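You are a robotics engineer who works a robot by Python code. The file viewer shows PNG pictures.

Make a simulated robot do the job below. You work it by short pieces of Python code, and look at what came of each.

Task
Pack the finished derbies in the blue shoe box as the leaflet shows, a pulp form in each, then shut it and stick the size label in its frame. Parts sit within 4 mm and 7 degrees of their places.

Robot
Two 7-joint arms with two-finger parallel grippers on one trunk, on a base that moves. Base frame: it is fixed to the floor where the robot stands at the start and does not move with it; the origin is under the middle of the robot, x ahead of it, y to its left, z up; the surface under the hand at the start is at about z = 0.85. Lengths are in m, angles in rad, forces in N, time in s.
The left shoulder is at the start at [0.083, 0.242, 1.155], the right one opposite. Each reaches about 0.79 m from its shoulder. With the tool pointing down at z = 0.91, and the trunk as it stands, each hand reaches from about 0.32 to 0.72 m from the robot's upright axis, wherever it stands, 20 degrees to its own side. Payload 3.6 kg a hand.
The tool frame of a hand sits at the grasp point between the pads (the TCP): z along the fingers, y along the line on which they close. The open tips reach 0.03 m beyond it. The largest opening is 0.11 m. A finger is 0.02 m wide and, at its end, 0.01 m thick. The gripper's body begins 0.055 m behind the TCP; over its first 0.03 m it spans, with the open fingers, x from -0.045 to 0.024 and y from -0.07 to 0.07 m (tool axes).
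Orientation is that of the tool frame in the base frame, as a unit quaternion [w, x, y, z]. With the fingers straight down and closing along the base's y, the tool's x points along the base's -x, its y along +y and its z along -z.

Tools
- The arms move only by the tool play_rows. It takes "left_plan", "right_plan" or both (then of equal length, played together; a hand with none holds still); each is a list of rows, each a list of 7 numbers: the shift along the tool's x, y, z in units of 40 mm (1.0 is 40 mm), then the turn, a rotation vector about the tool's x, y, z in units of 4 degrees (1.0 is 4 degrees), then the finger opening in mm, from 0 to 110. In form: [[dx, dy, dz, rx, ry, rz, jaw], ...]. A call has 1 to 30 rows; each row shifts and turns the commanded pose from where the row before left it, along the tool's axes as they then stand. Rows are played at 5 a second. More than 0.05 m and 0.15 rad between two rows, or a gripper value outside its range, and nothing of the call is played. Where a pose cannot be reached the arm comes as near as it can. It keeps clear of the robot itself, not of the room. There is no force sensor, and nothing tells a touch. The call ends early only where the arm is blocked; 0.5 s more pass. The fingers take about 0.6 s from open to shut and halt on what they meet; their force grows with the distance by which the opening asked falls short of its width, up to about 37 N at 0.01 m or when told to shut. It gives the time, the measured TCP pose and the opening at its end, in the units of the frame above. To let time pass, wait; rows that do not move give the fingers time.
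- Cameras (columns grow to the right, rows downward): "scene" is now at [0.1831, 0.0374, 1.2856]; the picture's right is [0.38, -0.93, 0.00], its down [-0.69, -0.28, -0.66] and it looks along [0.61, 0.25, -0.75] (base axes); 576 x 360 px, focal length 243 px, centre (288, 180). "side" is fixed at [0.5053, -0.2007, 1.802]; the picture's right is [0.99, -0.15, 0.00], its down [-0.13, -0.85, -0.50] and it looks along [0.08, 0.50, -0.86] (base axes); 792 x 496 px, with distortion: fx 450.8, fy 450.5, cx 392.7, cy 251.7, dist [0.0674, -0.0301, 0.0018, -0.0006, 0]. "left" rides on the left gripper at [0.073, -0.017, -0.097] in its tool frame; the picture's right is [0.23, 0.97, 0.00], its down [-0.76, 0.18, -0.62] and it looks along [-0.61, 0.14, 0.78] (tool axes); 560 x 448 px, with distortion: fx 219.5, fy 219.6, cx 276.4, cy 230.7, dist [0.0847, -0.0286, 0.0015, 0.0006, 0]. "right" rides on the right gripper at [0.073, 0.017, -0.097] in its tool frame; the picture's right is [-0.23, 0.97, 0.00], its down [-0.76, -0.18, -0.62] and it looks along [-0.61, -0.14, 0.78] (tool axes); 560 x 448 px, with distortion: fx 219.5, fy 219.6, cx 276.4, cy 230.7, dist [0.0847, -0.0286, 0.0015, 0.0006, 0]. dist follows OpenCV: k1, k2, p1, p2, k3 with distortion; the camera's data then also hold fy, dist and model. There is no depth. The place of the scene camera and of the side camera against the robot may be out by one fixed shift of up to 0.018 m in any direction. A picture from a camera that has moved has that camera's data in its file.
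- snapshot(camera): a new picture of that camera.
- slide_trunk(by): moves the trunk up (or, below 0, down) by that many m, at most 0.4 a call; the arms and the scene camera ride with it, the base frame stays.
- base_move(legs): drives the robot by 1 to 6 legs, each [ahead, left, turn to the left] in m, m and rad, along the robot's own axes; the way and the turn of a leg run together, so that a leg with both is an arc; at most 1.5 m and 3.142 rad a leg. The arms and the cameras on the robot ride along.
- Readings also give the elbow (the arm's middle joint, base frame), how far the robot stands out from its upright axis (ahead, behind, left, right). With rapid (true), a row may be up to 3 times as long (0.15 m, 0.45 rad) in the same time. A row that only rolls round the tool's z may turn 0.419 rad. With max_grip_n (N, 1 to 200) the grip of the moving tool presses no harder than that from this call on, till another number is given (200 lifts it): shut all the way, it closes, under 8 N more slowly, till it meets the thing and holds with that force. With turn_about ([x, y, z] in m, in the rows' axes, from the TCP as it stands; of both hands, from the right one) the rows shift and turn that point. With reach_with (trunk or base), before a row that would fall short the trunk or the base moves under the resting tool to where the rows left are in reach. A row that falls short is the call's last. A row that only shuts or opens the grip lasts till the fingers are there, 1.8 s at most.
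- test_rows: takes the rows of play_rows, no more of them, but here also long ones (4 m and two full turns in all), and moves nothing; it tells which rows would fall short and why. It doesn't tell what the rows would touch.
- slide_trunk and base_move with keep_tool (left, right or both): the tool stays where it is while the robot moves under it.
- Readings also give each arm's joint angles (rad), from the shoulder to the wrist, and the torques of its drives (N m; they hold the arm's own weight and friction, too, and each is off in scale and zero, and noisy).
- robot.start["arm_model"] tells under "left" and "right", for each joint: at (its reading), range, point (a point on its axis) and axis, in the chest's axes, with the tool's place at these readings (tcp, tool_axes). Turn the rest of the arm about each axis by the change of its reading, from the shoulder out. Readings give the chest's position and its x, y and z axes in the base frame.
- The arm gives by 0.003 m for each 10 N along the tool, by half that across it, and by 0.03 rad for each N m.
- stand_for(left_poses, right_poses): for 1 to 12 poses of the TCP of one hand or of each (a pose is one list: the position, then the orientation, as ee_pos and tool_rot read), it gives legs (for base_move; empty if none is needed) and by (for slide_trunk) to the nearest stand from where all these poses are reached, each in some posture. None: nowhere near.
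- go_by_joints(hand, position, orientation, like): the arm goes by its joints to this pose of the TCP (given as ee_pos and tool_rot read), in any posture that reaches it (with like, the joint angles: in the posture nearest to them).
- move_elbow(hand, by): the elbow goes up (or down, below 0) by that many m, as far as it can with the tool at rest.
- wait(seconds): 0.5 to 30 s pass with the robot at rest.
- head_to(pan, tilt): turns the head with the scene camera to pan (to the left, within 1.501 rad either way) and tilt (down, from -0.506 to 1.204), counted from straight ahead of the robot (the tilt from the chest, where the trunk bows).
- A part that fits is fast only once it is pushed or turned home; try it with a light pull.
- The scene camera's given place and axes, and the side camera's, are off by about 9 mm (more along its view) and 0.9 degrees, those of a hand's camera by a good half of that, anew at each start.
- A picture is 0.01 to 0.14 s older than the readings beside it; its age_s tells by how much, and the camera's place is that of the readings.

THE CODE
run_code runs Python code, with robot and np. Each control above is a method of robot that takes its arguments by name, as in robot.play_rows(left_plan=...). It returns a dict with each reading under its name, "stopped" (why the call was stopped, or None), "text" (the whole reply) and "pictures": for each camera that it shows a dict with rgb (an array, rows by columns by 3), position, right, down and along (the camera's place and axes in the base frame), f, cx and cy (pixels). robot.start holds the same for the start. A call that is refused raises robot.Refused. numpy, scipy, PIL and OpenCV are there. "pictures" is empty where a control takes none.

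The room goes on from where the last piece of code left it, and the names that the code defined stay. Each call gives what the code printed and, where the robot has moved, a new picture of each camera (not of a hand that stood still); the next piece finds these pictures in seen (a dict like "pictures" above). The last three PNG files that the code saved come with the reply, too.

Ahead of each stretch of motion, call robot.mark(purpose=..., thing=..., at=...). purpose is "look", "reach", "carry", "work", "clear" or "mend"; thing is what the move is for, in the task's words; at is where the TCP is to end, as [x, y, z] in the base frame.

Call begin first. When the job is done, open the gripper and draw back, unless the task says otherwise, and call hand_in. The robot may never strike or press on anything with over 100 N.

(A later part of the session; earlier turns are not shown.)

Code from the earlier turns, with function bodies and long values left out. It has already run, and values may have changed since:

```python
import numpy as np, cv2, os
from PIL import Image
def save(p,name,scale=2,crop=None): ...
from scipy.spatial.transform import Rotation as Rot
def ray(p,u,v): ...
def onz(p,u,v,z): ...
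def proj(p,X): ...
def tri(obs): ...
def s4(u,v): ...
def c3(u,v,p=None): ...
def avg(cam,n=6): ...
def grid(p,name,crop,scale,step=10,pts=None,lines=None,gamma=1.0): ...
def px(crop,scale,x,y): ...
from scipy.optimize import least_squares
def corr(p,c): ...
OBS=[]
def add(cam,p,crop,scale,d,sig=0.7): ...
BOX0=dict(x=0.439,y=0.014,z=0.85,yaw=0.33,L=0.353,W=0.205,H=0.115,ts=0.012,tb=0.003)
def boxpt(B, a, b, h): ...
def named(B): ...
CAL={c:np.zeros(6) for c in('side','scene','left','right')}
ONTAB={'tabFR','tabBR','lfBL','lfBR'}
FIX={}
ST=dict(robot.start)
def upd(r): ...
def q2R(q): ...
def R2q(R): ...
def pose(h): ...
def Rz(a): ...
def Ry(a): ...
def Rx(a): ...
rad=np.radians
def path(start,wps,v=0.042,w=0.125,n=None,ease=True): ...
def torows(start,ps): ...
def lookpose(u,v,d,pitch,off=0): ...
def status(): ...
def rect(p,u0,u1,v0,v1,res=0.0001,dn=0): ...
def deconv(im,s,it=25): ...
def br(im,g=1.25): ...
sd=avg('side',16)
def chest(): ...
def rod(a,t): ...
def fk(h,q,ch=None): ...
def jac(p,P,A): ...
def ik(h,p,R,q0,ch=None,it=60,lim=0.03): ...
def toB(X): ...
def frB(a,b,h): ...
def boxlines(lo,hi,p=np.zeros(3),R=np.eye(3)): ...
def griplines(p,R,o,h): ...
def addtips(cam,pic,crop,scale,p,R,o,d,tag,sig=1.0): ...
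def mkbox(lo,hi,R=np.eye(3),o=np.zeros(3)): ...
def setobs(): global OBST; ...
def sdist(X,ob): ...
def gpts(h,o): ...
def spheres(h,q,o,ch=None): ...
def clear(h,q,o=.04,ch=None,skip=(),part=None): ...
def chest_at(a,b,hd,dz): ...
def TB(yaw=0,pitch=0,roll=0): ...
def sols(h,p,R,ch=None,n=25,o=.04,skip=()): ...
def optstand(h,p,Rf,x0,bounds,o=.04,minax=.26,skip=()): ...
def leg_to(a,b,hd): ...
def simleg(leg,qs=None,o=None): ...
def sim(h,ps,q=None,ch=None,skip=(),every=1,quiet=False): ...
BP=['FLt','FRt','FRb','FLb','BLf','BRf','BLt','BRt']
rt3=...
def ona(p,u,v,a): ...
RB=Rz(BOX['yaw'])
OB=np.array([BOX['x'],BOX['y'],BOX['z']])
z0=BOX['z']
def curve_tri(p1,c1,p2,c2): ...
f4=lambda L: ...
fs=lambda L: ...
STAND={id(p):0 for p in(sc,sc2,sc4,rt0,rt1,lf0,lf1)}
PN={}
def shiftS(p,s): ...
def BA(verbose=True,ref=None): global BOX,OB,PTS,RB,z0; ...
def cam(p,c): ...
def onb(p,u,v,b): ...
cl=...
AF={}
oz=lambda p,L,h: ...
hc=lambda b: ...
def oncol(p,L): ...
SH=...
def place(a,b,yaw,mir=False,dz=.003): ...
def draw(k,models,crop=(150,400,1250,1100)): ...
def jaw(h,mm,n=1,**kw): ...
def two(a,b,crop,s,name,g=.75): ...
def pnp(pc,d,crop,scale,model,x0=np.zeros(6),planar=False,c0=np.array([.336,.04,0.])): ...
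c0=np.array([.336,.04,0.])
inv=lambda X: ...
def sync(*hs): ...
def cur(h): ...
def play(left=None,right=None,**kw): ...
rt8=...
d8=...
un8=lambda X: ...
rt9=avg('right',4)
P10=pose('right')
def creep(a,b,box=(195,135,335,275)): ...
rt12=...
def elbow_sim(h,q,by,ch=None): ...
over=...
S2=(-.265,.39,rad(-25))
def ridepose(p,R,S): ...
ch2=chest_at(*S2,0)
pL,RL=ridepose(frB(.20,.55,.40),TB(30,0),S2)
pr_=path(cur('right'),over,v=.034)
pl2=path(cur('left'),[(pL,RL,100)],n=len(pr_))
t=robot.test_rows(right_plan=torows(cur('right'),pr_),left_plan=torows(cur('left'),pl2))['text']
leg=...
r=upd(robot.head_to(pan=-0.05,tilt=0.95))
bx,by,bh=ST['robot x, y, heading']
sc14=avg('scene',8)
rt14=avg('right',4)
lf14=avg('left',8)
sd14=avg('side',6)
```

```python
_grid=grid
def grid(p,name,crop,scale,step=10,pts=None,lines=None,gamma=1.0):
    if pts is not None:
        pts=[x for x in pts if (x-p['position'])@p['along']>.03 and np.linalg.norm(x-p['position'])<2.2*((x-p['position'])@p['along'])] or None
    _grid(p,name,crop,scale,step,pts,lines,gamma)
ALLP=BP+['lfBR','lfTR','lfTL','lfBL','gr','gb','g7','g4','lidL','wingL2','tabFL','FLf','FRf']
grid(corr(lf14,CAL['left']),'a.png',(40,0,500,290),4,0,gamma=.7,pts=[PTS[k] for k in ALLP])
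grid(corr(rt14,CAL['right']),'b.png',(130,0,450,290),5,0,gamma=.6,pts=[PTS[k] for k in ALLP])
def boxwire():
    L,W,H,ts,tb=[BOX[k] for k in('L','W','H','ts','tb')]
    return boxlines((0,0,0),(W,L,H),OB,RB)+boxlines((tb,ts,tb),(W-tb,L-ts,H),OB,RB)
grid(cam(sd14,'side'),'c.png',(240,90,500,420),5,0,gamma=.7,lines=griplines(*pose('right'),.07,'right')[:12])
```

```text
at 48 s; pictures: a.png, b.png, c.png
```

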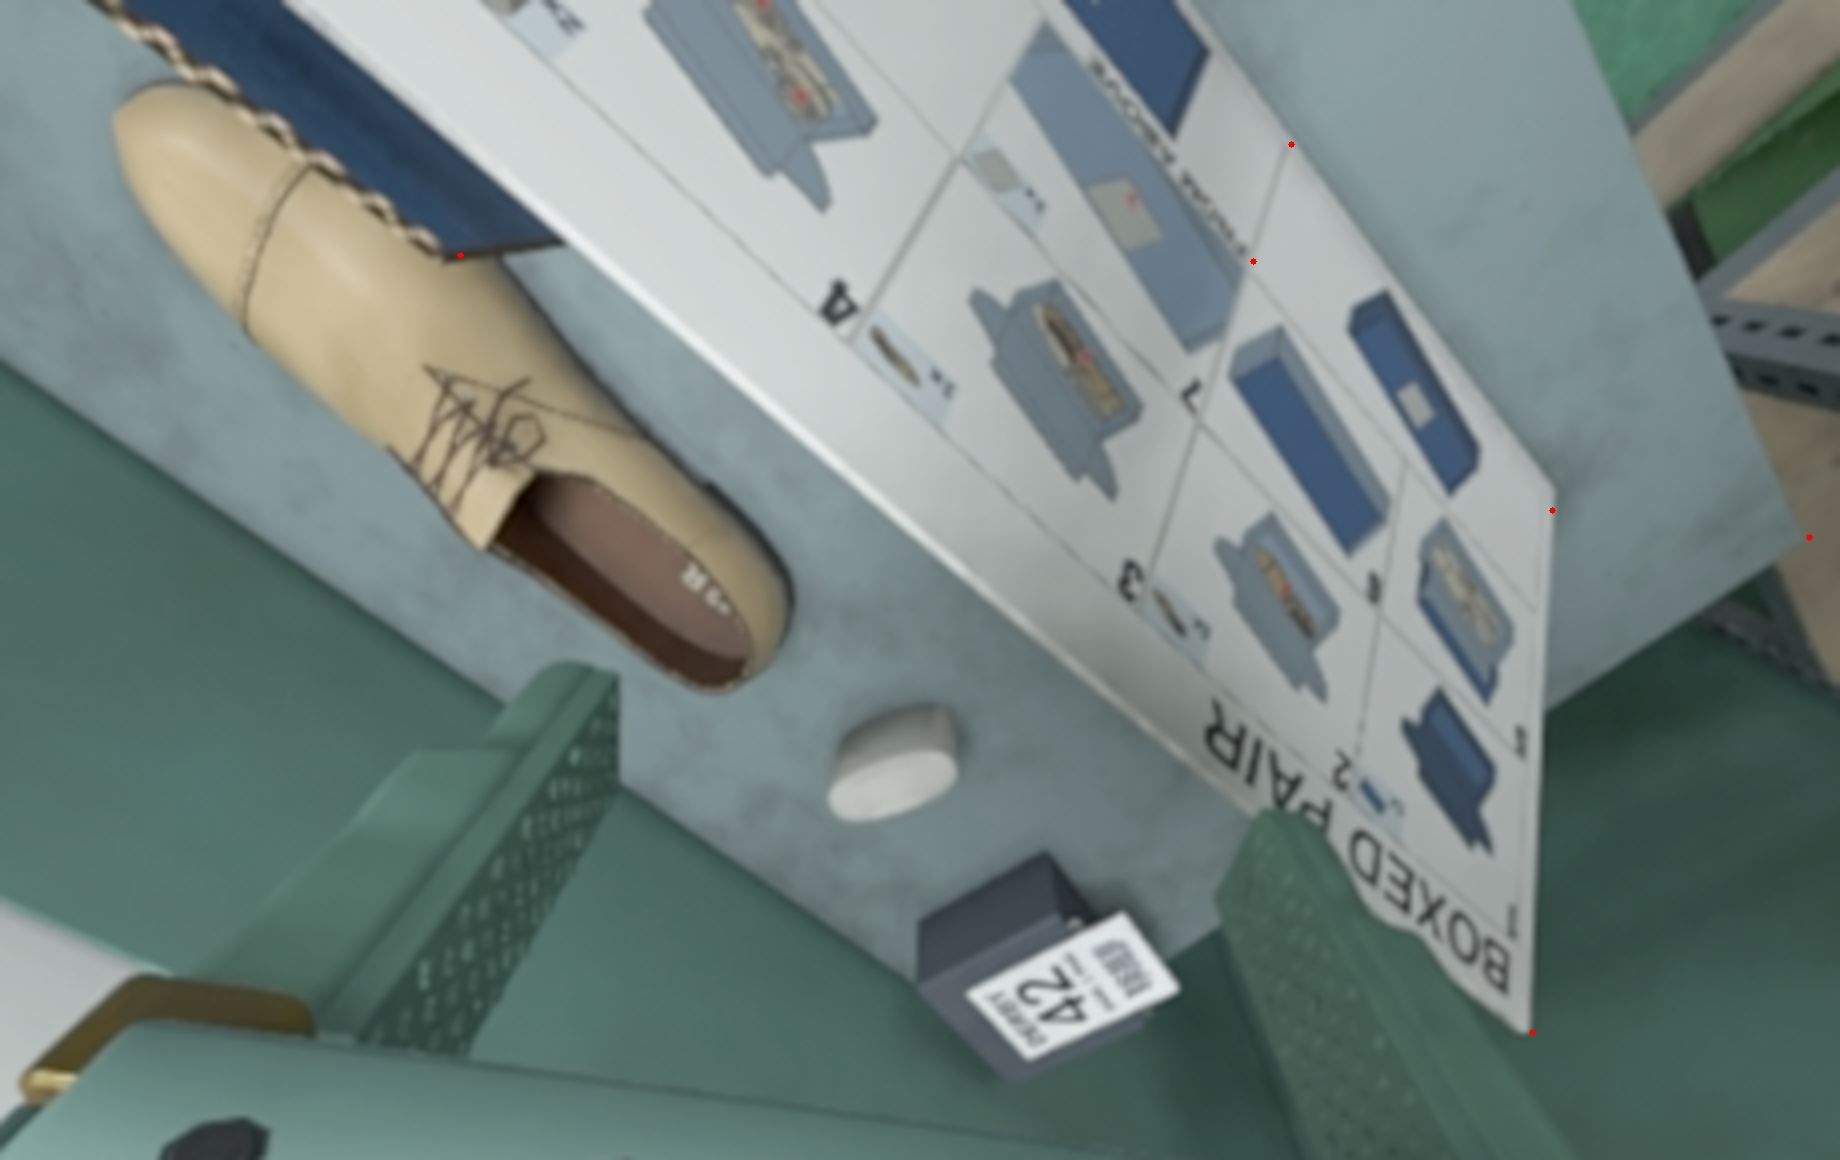

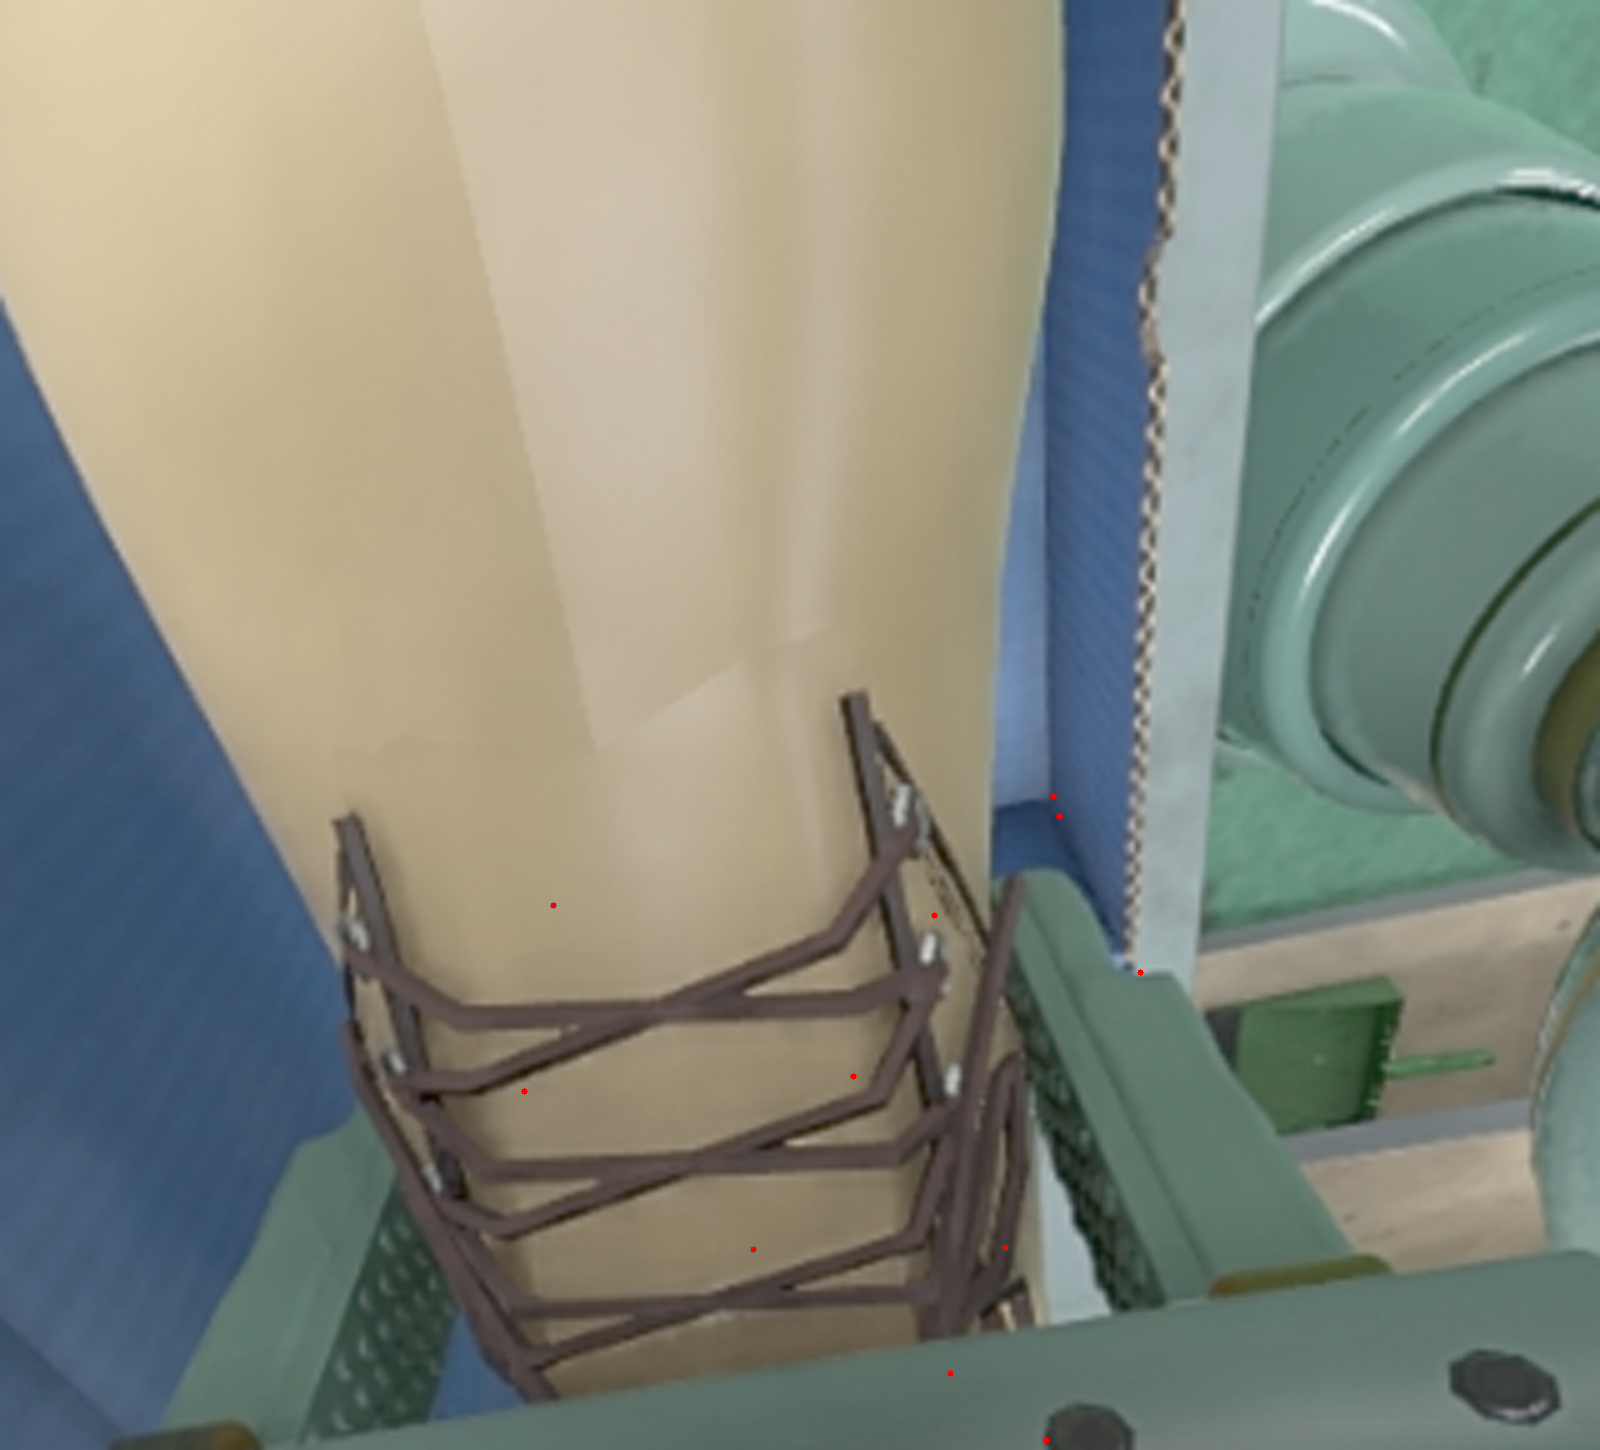

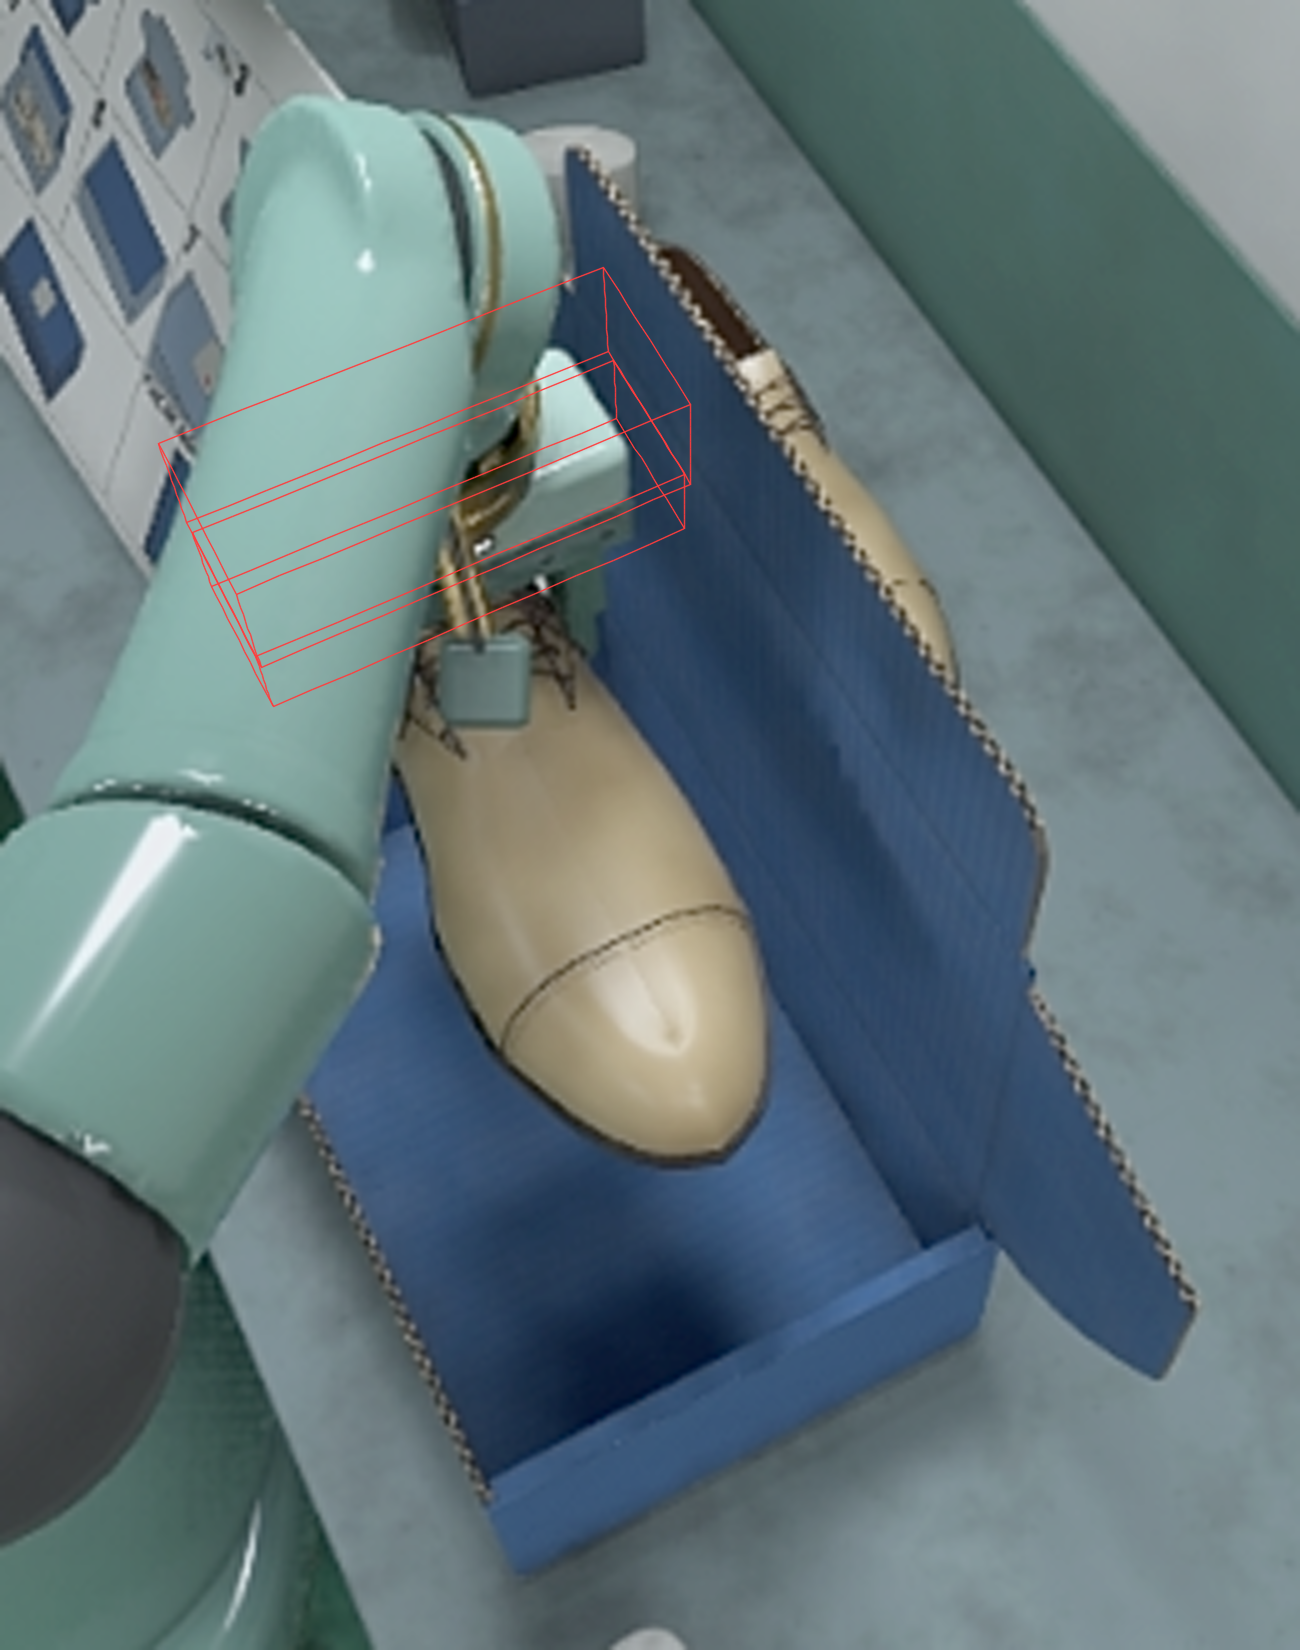

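```python
import inspect
STAND.update({id(p):2 for p in(sc14,rt14,lf14)})
add('scene',sc14,(60,0),4,dict(FLt=(712,1097),FLb=(744,1151),FRt=(1295,811),FRb=(1236,897),BRf=(1060,676),BLt=(588,760),lfTR=(401,632),lfBR=(655,1090),g4=(496,852),gr=(572,982),gb=(270,1305),g7=(168,1198),tabFR=(1506,858),form1=(1352,797),lidL=(487,470),wingL2=(277,628),wingR=(1268,317)))
add('side',sd,(260,100),5,dict(wingR=(1094,1255),form2=(467,101),R_tgB=(672,299)))
add('left',lf14,(40,0),4,dict(wingL2=(447,262),lfTL=(1530,1035),lfBL=(1555,492),tabFL=(1800,537),g7=(1250,265),form2=(893,785),labFR=(1126,912),labFL=(1181,987),labBL=(1031,1060),labBR=(966,990),R_tgF=(521,485),R_tgB=(483,548),R_stF=(424,367),R_leF=(530,379),dispFR=(1046,852)))
add('right',rt3,(120,0),5,dict(R_tgB=(875,1270),R_tgF=(932,1266),R_stF=(919,1167),R_leF=(953,1170)))
add('side',sd,(220,30),9,dict(labFL=(832,355),labFR=(885,516),labBR=(1236,443),labBL=(1174,288),dispFR=(1030,716)))
add('side',sd,(0,0),1,dict(tabFL=(189.5,124)))
add('right',rt14,(130,0),5,dict(FLf=(1052,797)))
ONTAB.add('dispFR')
WS=np.zeros(3)
def wsh(p,c,w):
    if c in('left','right'): return p
    q=dict(p);q['position']=p['position']+w;return q
def BA(verbose=True):
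    global BOX,PTS,RB,OB,z0,WS
    bk=list(BOX0);nm=named(BOX0)
    free=sorted({o[2] for o in OBS if o[2] not in nm and o[2] not in FIX});init=[]
    for k in free:
        ob=[(cam(o[1],o[0]),o[3],o[4]) for o in OBS if o[2]==k]
        init.append(PTS[k] if k in PTS else tri(ob)[0] if len(ob)>1 else onz(*ob[0],0.85))
    pics={}
    for o in OBS: pics.setdefault(id(o[1]),[o[0],o[1],[]])[2].append(o)
    mv=[i for i in pics if pics[i][0]!='side']
    x0=np.r_[[BOX[k] for k in bk],np.concatenate([CAL[c] for c in CAL]),np.ravel(init),np.zeros(6*len(mv)),WS]
    n=len(bk);n2=n+24+3*len(free);n3=n2+6*len(mv)
    def un(x):
        B=dict(zip(bk,x));C={c:x[n+6*i:n+6*i+6] for i,c in enumerate(CAL)}
        P=dict(zip(free,x[n+24:n2].reshape(-1,3)));P.update(named(B));P.update(FIX)
        return B,C,P,dict(zip(mv,x[n2:n3].reshape(-1,6))),x[n3:]
    order=[]
    for i,(c,p,os_) in pics.items():
        isown=lambda o:o[2] in FIX and c in('left','right')
        for ow in(True,False):
            L=[o for o in os_ if isown(o)==ow]
            if L: order.append((i,c,p,L,ow,np.array([o[3:5] for o in L]),np.array([o[5] for o in L])[:,None]))
    def f(x):
        B,C,P,N,w=un(x);r=[]
        for i,c,p,L,ow,uv,sg in order:
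            q=wsh(corr(p,C[c] if ow or c=='side' else C[c]+N[i]),c,w)
            r.append(((proj(q,np.array([P[o[2]] for o in L]))-uv)/sg).ravel())
        for c in C:
            h=c in('left','right')
            r+=[C[c][:3]/(np.array([.003,.003,.005]) if h else np.array([.005,.005,.008])),C[c][3:]/(0.006 if h else 0.009)]
        r+=[(x[n2:n3].reshape(-1,6)/([.0007]*3+[.002]*3)).ravel(),w/.009]
        e=[(B['tb']-.003)/.0005,(B['z']-.85)/.01,(B['ts']-.012)/.004,(P['lfTL'][2]-P['lfTR'][2])/.001]+[(P[k][2]-B['z'])/.001 for k in ONTAB if k in P]
        return np.concatenate(r+[e])
    res=least_squares(f,x0,loss='soft_l1',f_scale=1.5,x_scale=0.001,max_nfev=25,ftol=1e-5)
    BOX,C,PTS,N,WS=un(res.x);CAL.update(C);PN.clear();PN.update(N)
    RB=Rz(BOX['yaw']);OB=np.array([BOX['x'],BOX['y'],BOX['z']]);z0=BOX['z']
    if verbose:
        print({k:round(float(v),4) for k,v in BOX.items()},WS)
        for c in C: print(c,C[c])
        L=[o for a in order for o in a[3]];r=res.fun[:2*len(L)].reshape(-1,2);print('rms',np.sqrt((r**2).mean()))
        for o,e in zip(L,r):
            if np.abs(e).max()>2.2: print('  ',o[0],o[2],e*o[5])
def cam(p,c): return wsh(corr(p,CAL[c]+PN.get(id(p),0)),c,WS)
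BA()
for k in PTS:
    if k[:3] in('lab','R_t','R_s','R_l','for','win','lid','dis','L_t','L_h','fr1'): print(k,toB(PTS[k]))
```

```text
{'x': 0.4438, 'y': 0.0169, 'z': 0.851, 'yaw': 0.3316, 'L': 0.354, 'W': 0.2149, 'H': 0.1137, 'ts': 0.0105, 'tb': 0.0031} [ 0.0051  0.0059 -0.0012]
side [ 0.0024 -0.0068 -0.0004 -0.0013  0.0002  0.0043]
scene [ 0.0048  0.0044  0.0067  0.0023  0.0125 -0.0072]
left [0.0003 0.0002 0.0044 0.0032 0.0017 0.0057]
right [-0.0026 -0.0002 -0.0047 -0.0032  0.0093  0.0042]
rms 0.5663094403101763
   side lidL [ 0.1183 -1.6289]
   side g3 [0.064  1.6037]
   right tipr411 [-0.898  -1.8013]
   right tipr41-1 [ 0.3623 -1.7411]
L_heel [0.341  0.1662 0.0842]
L_tgB [0.3521 0.0573 0.1033]
L_tgF [0.3219 0.0576 0.1042]
R_leF [0.3029 0.424  0.0574]
R_stF [0.3219 0.3965 0.0741]
R_tgB [0.3551 0.4465 0.1028]
R_tgF [0.3218 0.4466 0.1044]
dispFR [ 0.3337  0.7849 -0.    ]
form1 [ 0.0066 -0.0747  0.0634]
form2 [0.3379 0.6539 0.0654]
fr1 [0.2175 0.1348 0.1547]
labBL [0.4317 0.8673 0.0706]
labBR [0.4145 0.7859 0.0741]
labFL [0.3172 0.8842 0.0739]
labFR [0.3048 0.8151 0.0675]
lidL [0.2126 0.3394 0.3231]
wingL2 [0.2161 0.4447 0.2759]
wingR [ 0.2138 -0.0886  0.2793]
at 48 s; pictures: none, as the robot has not moved
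```

```python
LP={k[2:]:toB(v) for k,v in PTS.items() if k[:2]=='L_'};LP['L']=np.array([.3345,.1265,.027])
sdc=cam(sd,'side');LP['toe']=toB(onz(sdc,*fs([(945,1572)])[0],z0+.011));print(LP['toe'],LP['heel'])
x8,T8=pnp(cam(rt8,'right'),d8,(120,0),5,LP,planar=True)
d9=dict(stB=(219,517),stF=(525,447),x1=(408,635),x2=(430,722),eF1=(556,527),eF2=(573,614),leF=(617,538),leB=(217,622))
LH={}
un8=lambda X:(X-c0-x8[:3]*[1,1,0])@Rz(x8[5])+c0
for k,a in d9.items():
    o,d=ray(cam(rt9,'right'),*px((130,0),3,*a));X=frB(*T8([LP[k]])[0]);LH[k]=un8(toB(o+d*((X-o)@d)));print(k,((LH[k]-LP[k])*1000).round(1),end=' ')
def pnpm(views,x0):
    def T(x,M): return (M-c0)@Rot.from_rotvec(x[3:]).as_matrix().T+c0+x[:3]
    def f(x): return np.concatenate([((proj(pc,OB+T(x,np.array([M[k] for k in d]))@RB.T)-[px(cr,s,*d[k]) for k in d])/sg).ravel() for pc,d,cr,s,M,sg in views])
    res=least_squares(f,x0,loss='soft_l1',x_scale=.001);print('\nshift mm',(res.x[:3]*1000).round(1),'rot',np.degrees(res.x[3:]).round(2),'res',res.fun.round(1))
    return res.x,(lambda M:T(res.x,np.array(M,float)))
d14=dict(stB=(347,817),stF=(853,692),x1=(665,1010),x2=(700,1165),eF1=(908,835),eF2=(940,985),leF=(1017,876),leB=(348,1020))
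v1=(cam(rt14,'right'),d14,(130,0),5,LH,.7);v2=(cam(sd14,'side'),dict(stF=(465,756),stB=(573,709),toe=(720,1162)),(240,90),5,LP,1.);v3=(cam(sc14,'scene'),dict(leF=(987,558)),(60,0),4,LP,1.)
xi=np.array([-.225,.15,.27,0,0,0])
xa,Ta=pnpm([v1],xi);xb,Tb=pnpm([v1,v2,v3],xi)
def inhand(x,h='right',P=None):
    p,R=P or pose(h);Rs=Rot.from_rotvec(x[3:]).as_matrix()
    return (toB(p)-c0-x[:3])@Rs+c0,Rs.T@RB.T@R   # TCP and tool axes in the shoe model's frame
for x in(xa,xb):
    t_,R_=inhand(x);print(t_,np.degrees(Rot.from_matrix(R_@(RB.T@TB(90,0)).T).as_rotvec()))
print('at grasp',un8(toB(P10[0])))
print('heel px',proj(cam(sc14,'scene'),frB(*Tb([LP['heel']])[0]))*4-[240,0])
```

```text
[ 0.3299 -0.1275  0.011 ] [0.341  0.1662 0.0842]
shift mm [-3.9  5.8  0. ] rot deg [0.  0.  1.6] rms 0.83
stB [0.4 0.1 0.3] stF [0.8 0.2 0.1] x1 [-0.4  2.3  1.8] x2 [-0.   0.3  0.3] eF1 [ 0.9 -0.4 -0.3] eF2 [-0.   1.4  1.3] leF [ 0.  -0.1 -0.1] leB [-0.4 -1.2 -1.1] 
shift mm [-227.8  146.3  269. ] rot [-0.86 -0.67  2.56] res [-0.2  0.2  0.6  0.7 -0.8  1.8 -0.3 -0.9  0.3 -1.1  0.2 -0.4 -0.1  0.1  0.1 -0.1]

shift mm [-227.9  146.2  269.1] rot [-0.88 -0.57  2.49] res [-0.3  0.1  0.8  0.8 -0.8  1.9 -0.4 -0.8  0.5 -0.9  0.3 -0.2  0.1  0.2  0.  -0.2  0.3  0.9  0.7  0.4  1.1 -0.4 -2.4  1.3]
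[0.3379 0.0596 0.0584] [ 4.8375  0.3168 -2.1088]
[0.3379 0.0597 0.0583] [ 4.86    0.2283 -2.0434]
at grasp [0.337  0.0582 0.0583]
heel px [[606.2191 568.9842]]
at 48 s; pictures: none, as the robot has not moved
```

```python
AX0=2.15;TG=np.array([.3366,.050,0.])
def shoe_target(a,b,flip=False):
    Q=Rz(rad(AX0+(180 if flip else 0)));return Q,np.array([a,b,.003])-Q@TG
QL,tL=shoe_target(.1562,.2021)
t_,R_=inhand(xb);pT=QL@t_+tL;RT=RB@QL@R_;print(pT,np.degrees(Rot.from_matrix(RB.T@RT@(RB.T@TB(90,0)).T).as_rotvec()))
L_,W_,H_=BOX['L'],BOX['W'],BOX['H'];cor3=np.array([(0,L_,0),(0,L_,H_),(0,0,0),(0,0,H_),(W_,0,H_),(W_,0,0),(W_,L_,H_)])
for k in cl: AF[k]=np.linalg.lstsq(np.c_[cor3,np.ones(7)],np.array(cl[k],float),rcond=None)[0]
SH['tg']=np.array([LP['tgF'],LP['tgB']]);SH2={k:v-([.0005,0,.002] if k!='tg' else 0) for k,v in SH.items()}
mL={k:v@QL.T+tL for k,v in SH2.items()};mR={k:np.c_[v[:,0]-(2*.1562-W_)*0,v[:,1],v[:,2]]*[1,-1,1]+[W_-2*.1562,L_,0] for k,v in mL.items()}
Image.fromarray(np.vstack([draw(4,[(mL,(255,0,0)),(mR,(0,255,0))]),draw(3,[(mL,(255,0,0))])])).save('a.png')
RT2=RB@Ry(rad(-1.5))@RB.T@RT
wp=[(frB(.132,pT[1],.19),RT2,0),(frB(.147,pT[1],.11),RT2,0),(frB(pT[0]-.003,pT[1],pT[2]+.012),RT2,0)]
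ps=path(cur('right'),wp,v=.03);sim('right',[(a,b,70) for a,b,c in ps],every=3)
t=robot.test_rows(right_plan=torows(cur('right'),ps))['text'];print(t)
if 'every row' in t:
    robot.mark(purpose='carry',thing='left derby',at=frB(*pT).tolist())
    r=play(right=ps);status()
    sc15=avg('scene',6);rt15=avg('right',4);sd15=avg('side',6)
    p_,R_m=pose('right');Qn=RB.T@R_m@R_.T;tn=toB(p_)-Qn@t_
    now=[frB(*(Qn@LP[k]+tn)) for k in('heel','toe','stF','stB','leF')]
    grid(cam(sc15,'scene'),'b.png',(180,120,400,300),7,0,gamma=.6,pts=[PTS[k] for k in BP]+now)
    grid(cam(sd15,'side'),'c.png',(290,200,460,410),7,0,gamma=.6,pts=[PTS[k] for k in BP]+now)
```

```text
[0.1572 0.2119 0.0613] [4.8546 0.3194 0.1053]
0 [0.111 0.208 0.313] [ 1.77  0.28 -1.69  1.68  2.26 -1.7  -0.1 ] e0.000 clr 0.045 lid 26 elb [-0.08 -0.03  0.52]
3 [0.125 0.211 0.228] [ 1.58  0.24 -1.73  1.6   2.04 -1.59 -0.17] e0.000 clr 0.031 lid 26 elb [-0.07 -0.02  0.47]
6 [0.141 0.212 0.144] [ 1.4   0.17 -1.76  1.42  1.86 -1.47 -0.29] e0.000 clr 0.016 lid 26 elb [-0.06  0.    0.41]
9 [0.154 0.212 0.073] [ 1.26  0.09 -1.77  1.18  1.75 -1.37 -0.45] e0.000 clr 0.002 lid 26 elb [-0.07  0.03  0.37]
worst (np.float64(0.0024107756746764714), 'lid', 26)
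every row is in reach
right err mm [-0.1  0.3 -0.8] deg [-0.03 -0.05  0.14] open 0.0699
left [0.4477 0.6059 1.2488] open 0.1003 q [ 1.64  1.27 -1.2   2.11  2.72 -2.45  2.79] elbow [0.271, 0.8102, 1.3385]
right [0.5205 0.2677 0.9235] open 0.0699 q [ 1.27  0.09 -1.77  1.2   1.75 -1.38 -0.44] elbow [0.3686, 0.0246, 1.2142]
t 50.8 base [0.0646, 0.2954, -0.085] trunk [-0.441, 0.322] chest [0.0845, 0.2944, 1.3281] [0.9947, -0.0896, -0.0512]
at 51 s; pictures: scene, right, side, a.png, b.png, c.png
```

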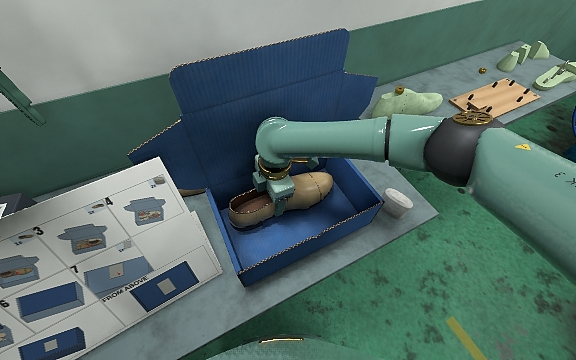

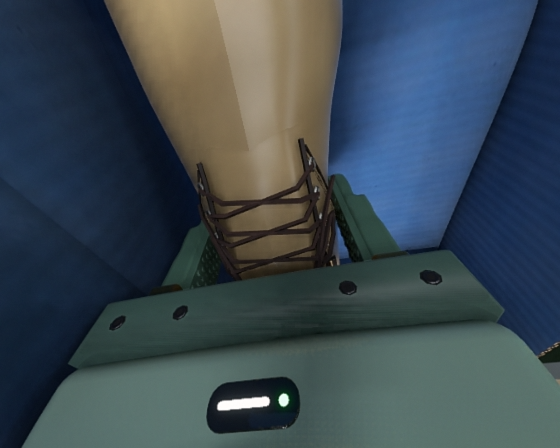

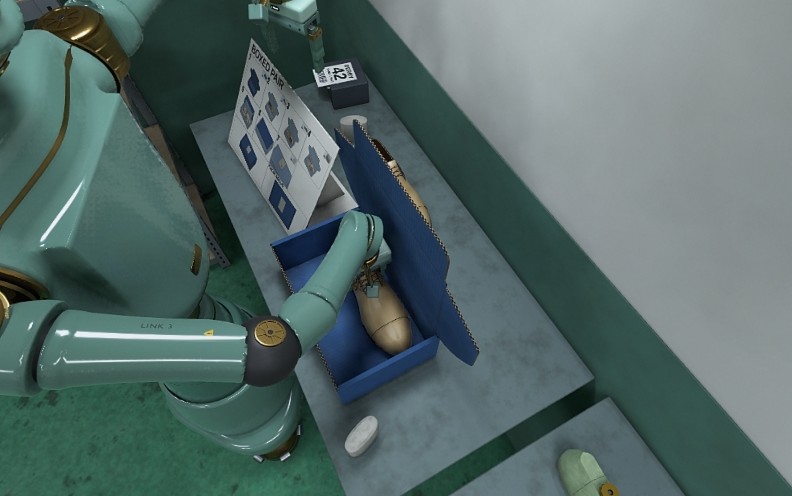

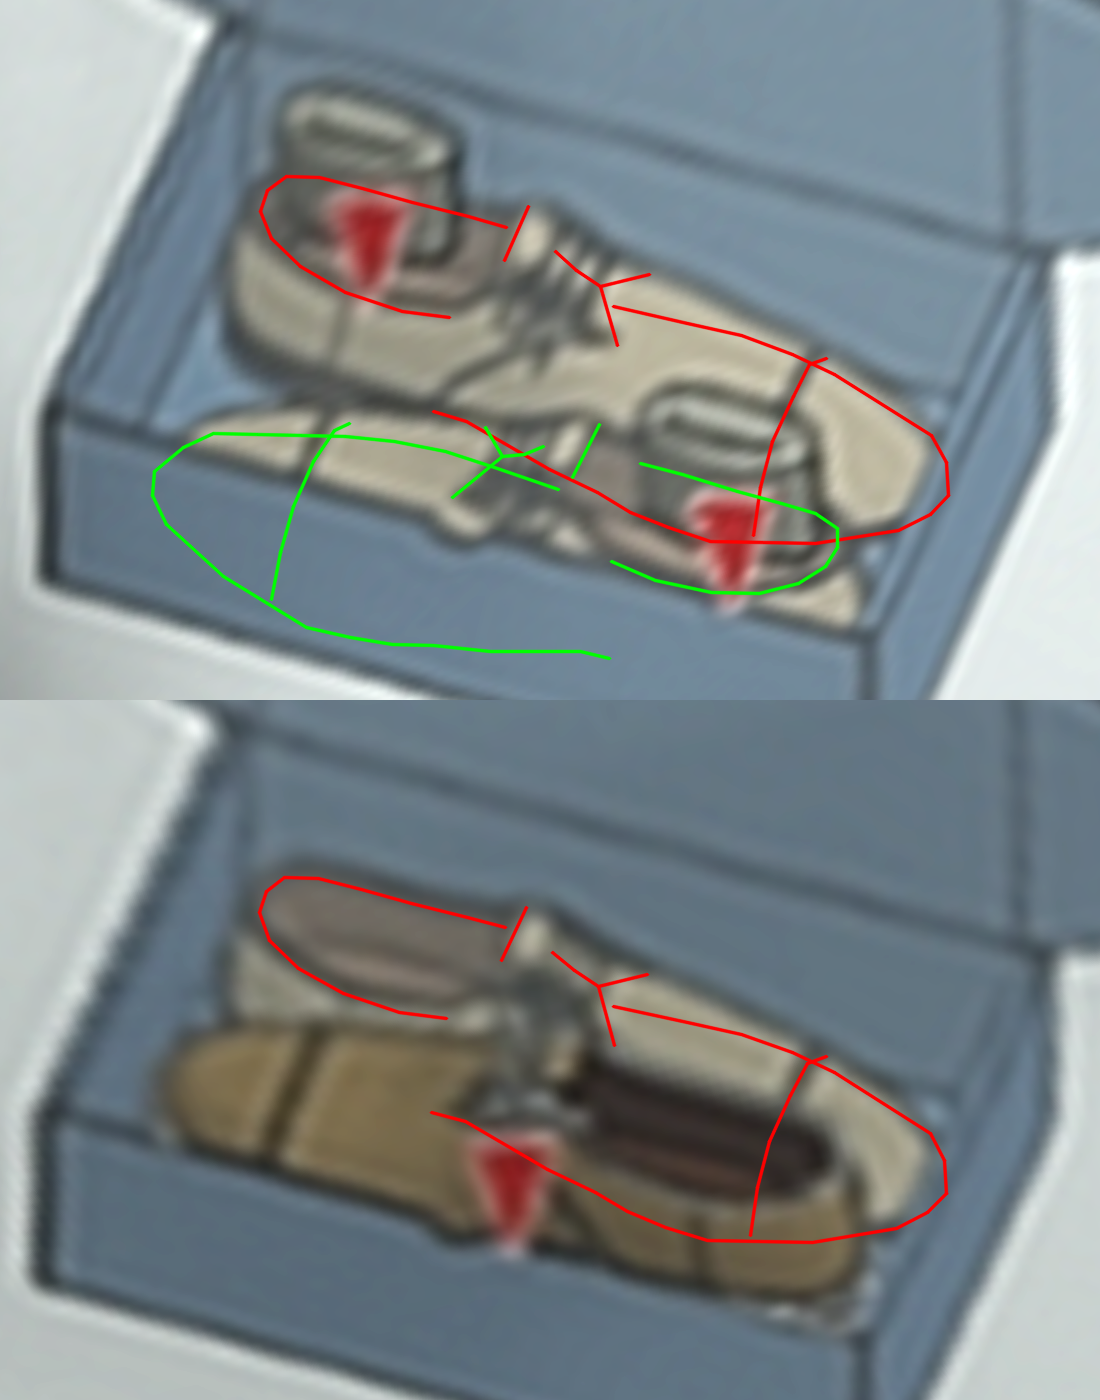

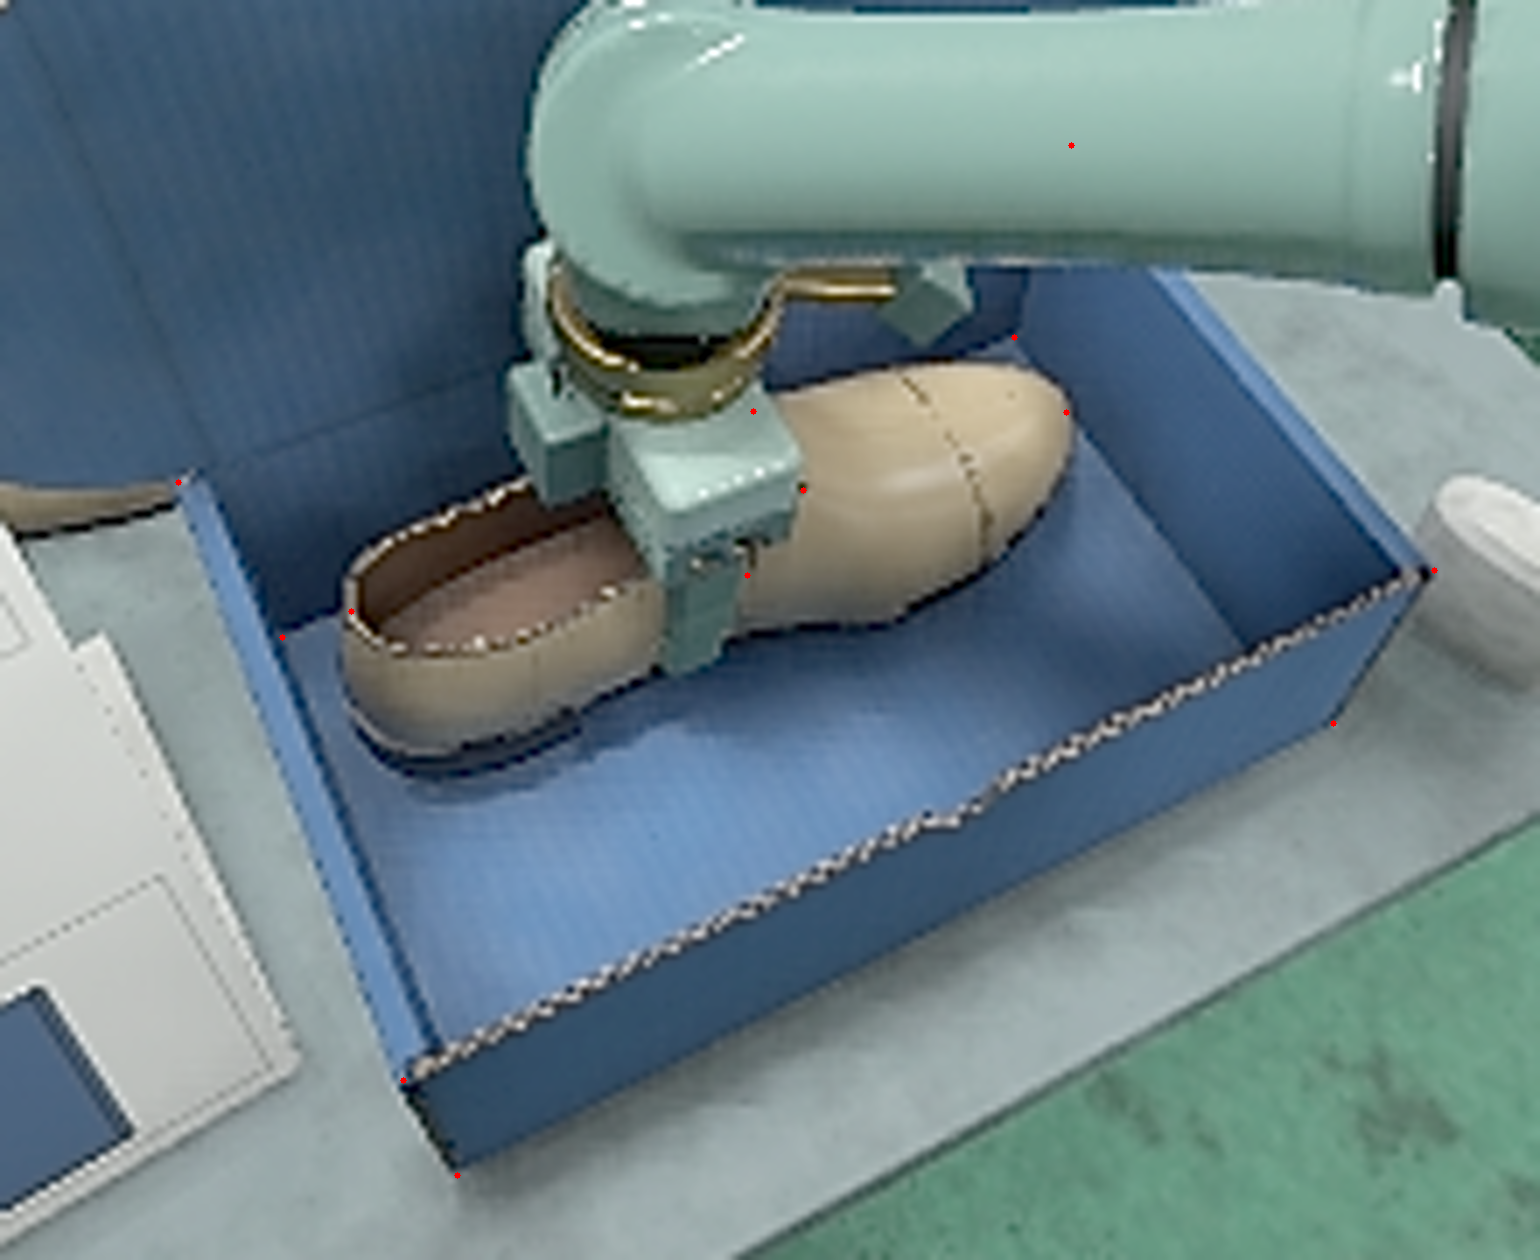

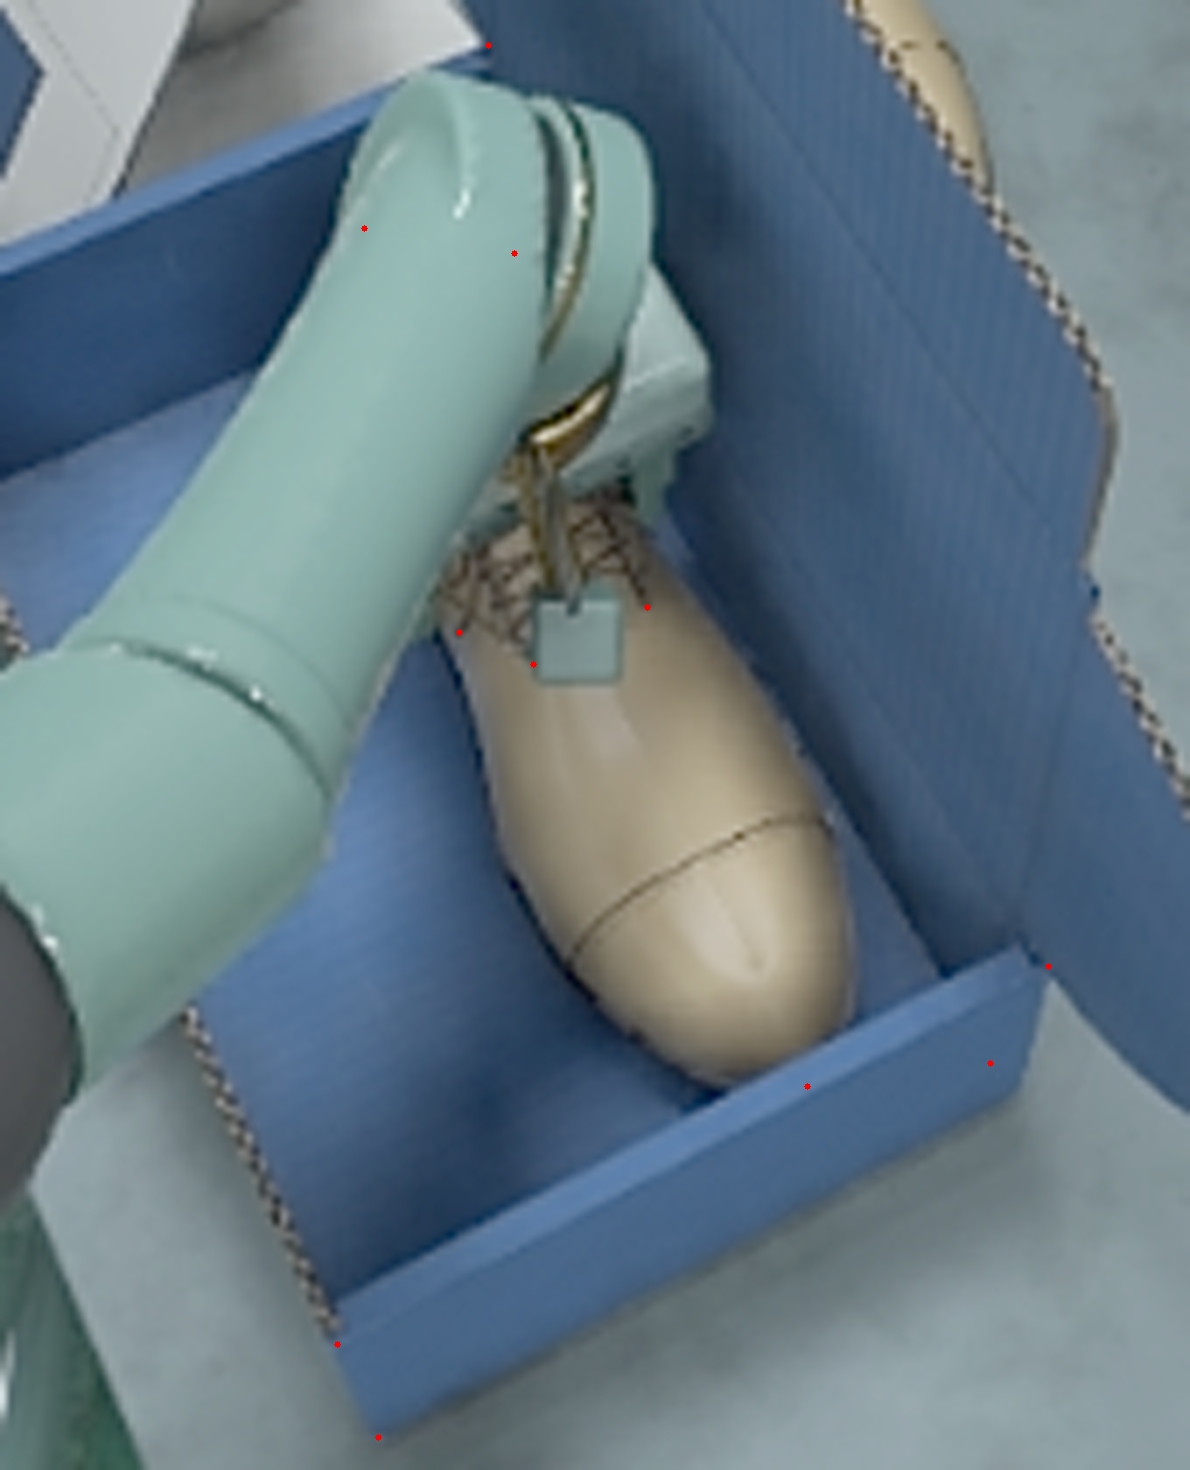

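```python
ps=path(cur('right'),[(frB(.1565,.2119,.0615),RT2,0)],v=.007)
r=play(right=ps);print(toB(pose('right')[0]))
rt16=avg('right',3)
robot.mark(purpose='clear',thing='left derby',at=frB(.15,.21,.17).tolist())
jaw('right',77);print(toB(pose('right')[0]))
rt17=avg('right',3);two(rt16,rt17,(130,0,450,290),3,'b.png',.6)
```

```text
right err mm [-0.1  0.1  0. ] deg [-0.22  0.08  0.15] open 0.0699
[0.1564 0.212  0.0615]
right open 0.0771 None
[0.1562 0.212  0.061 ]
at 52 s; pictures: scene, right, side, b.png
```

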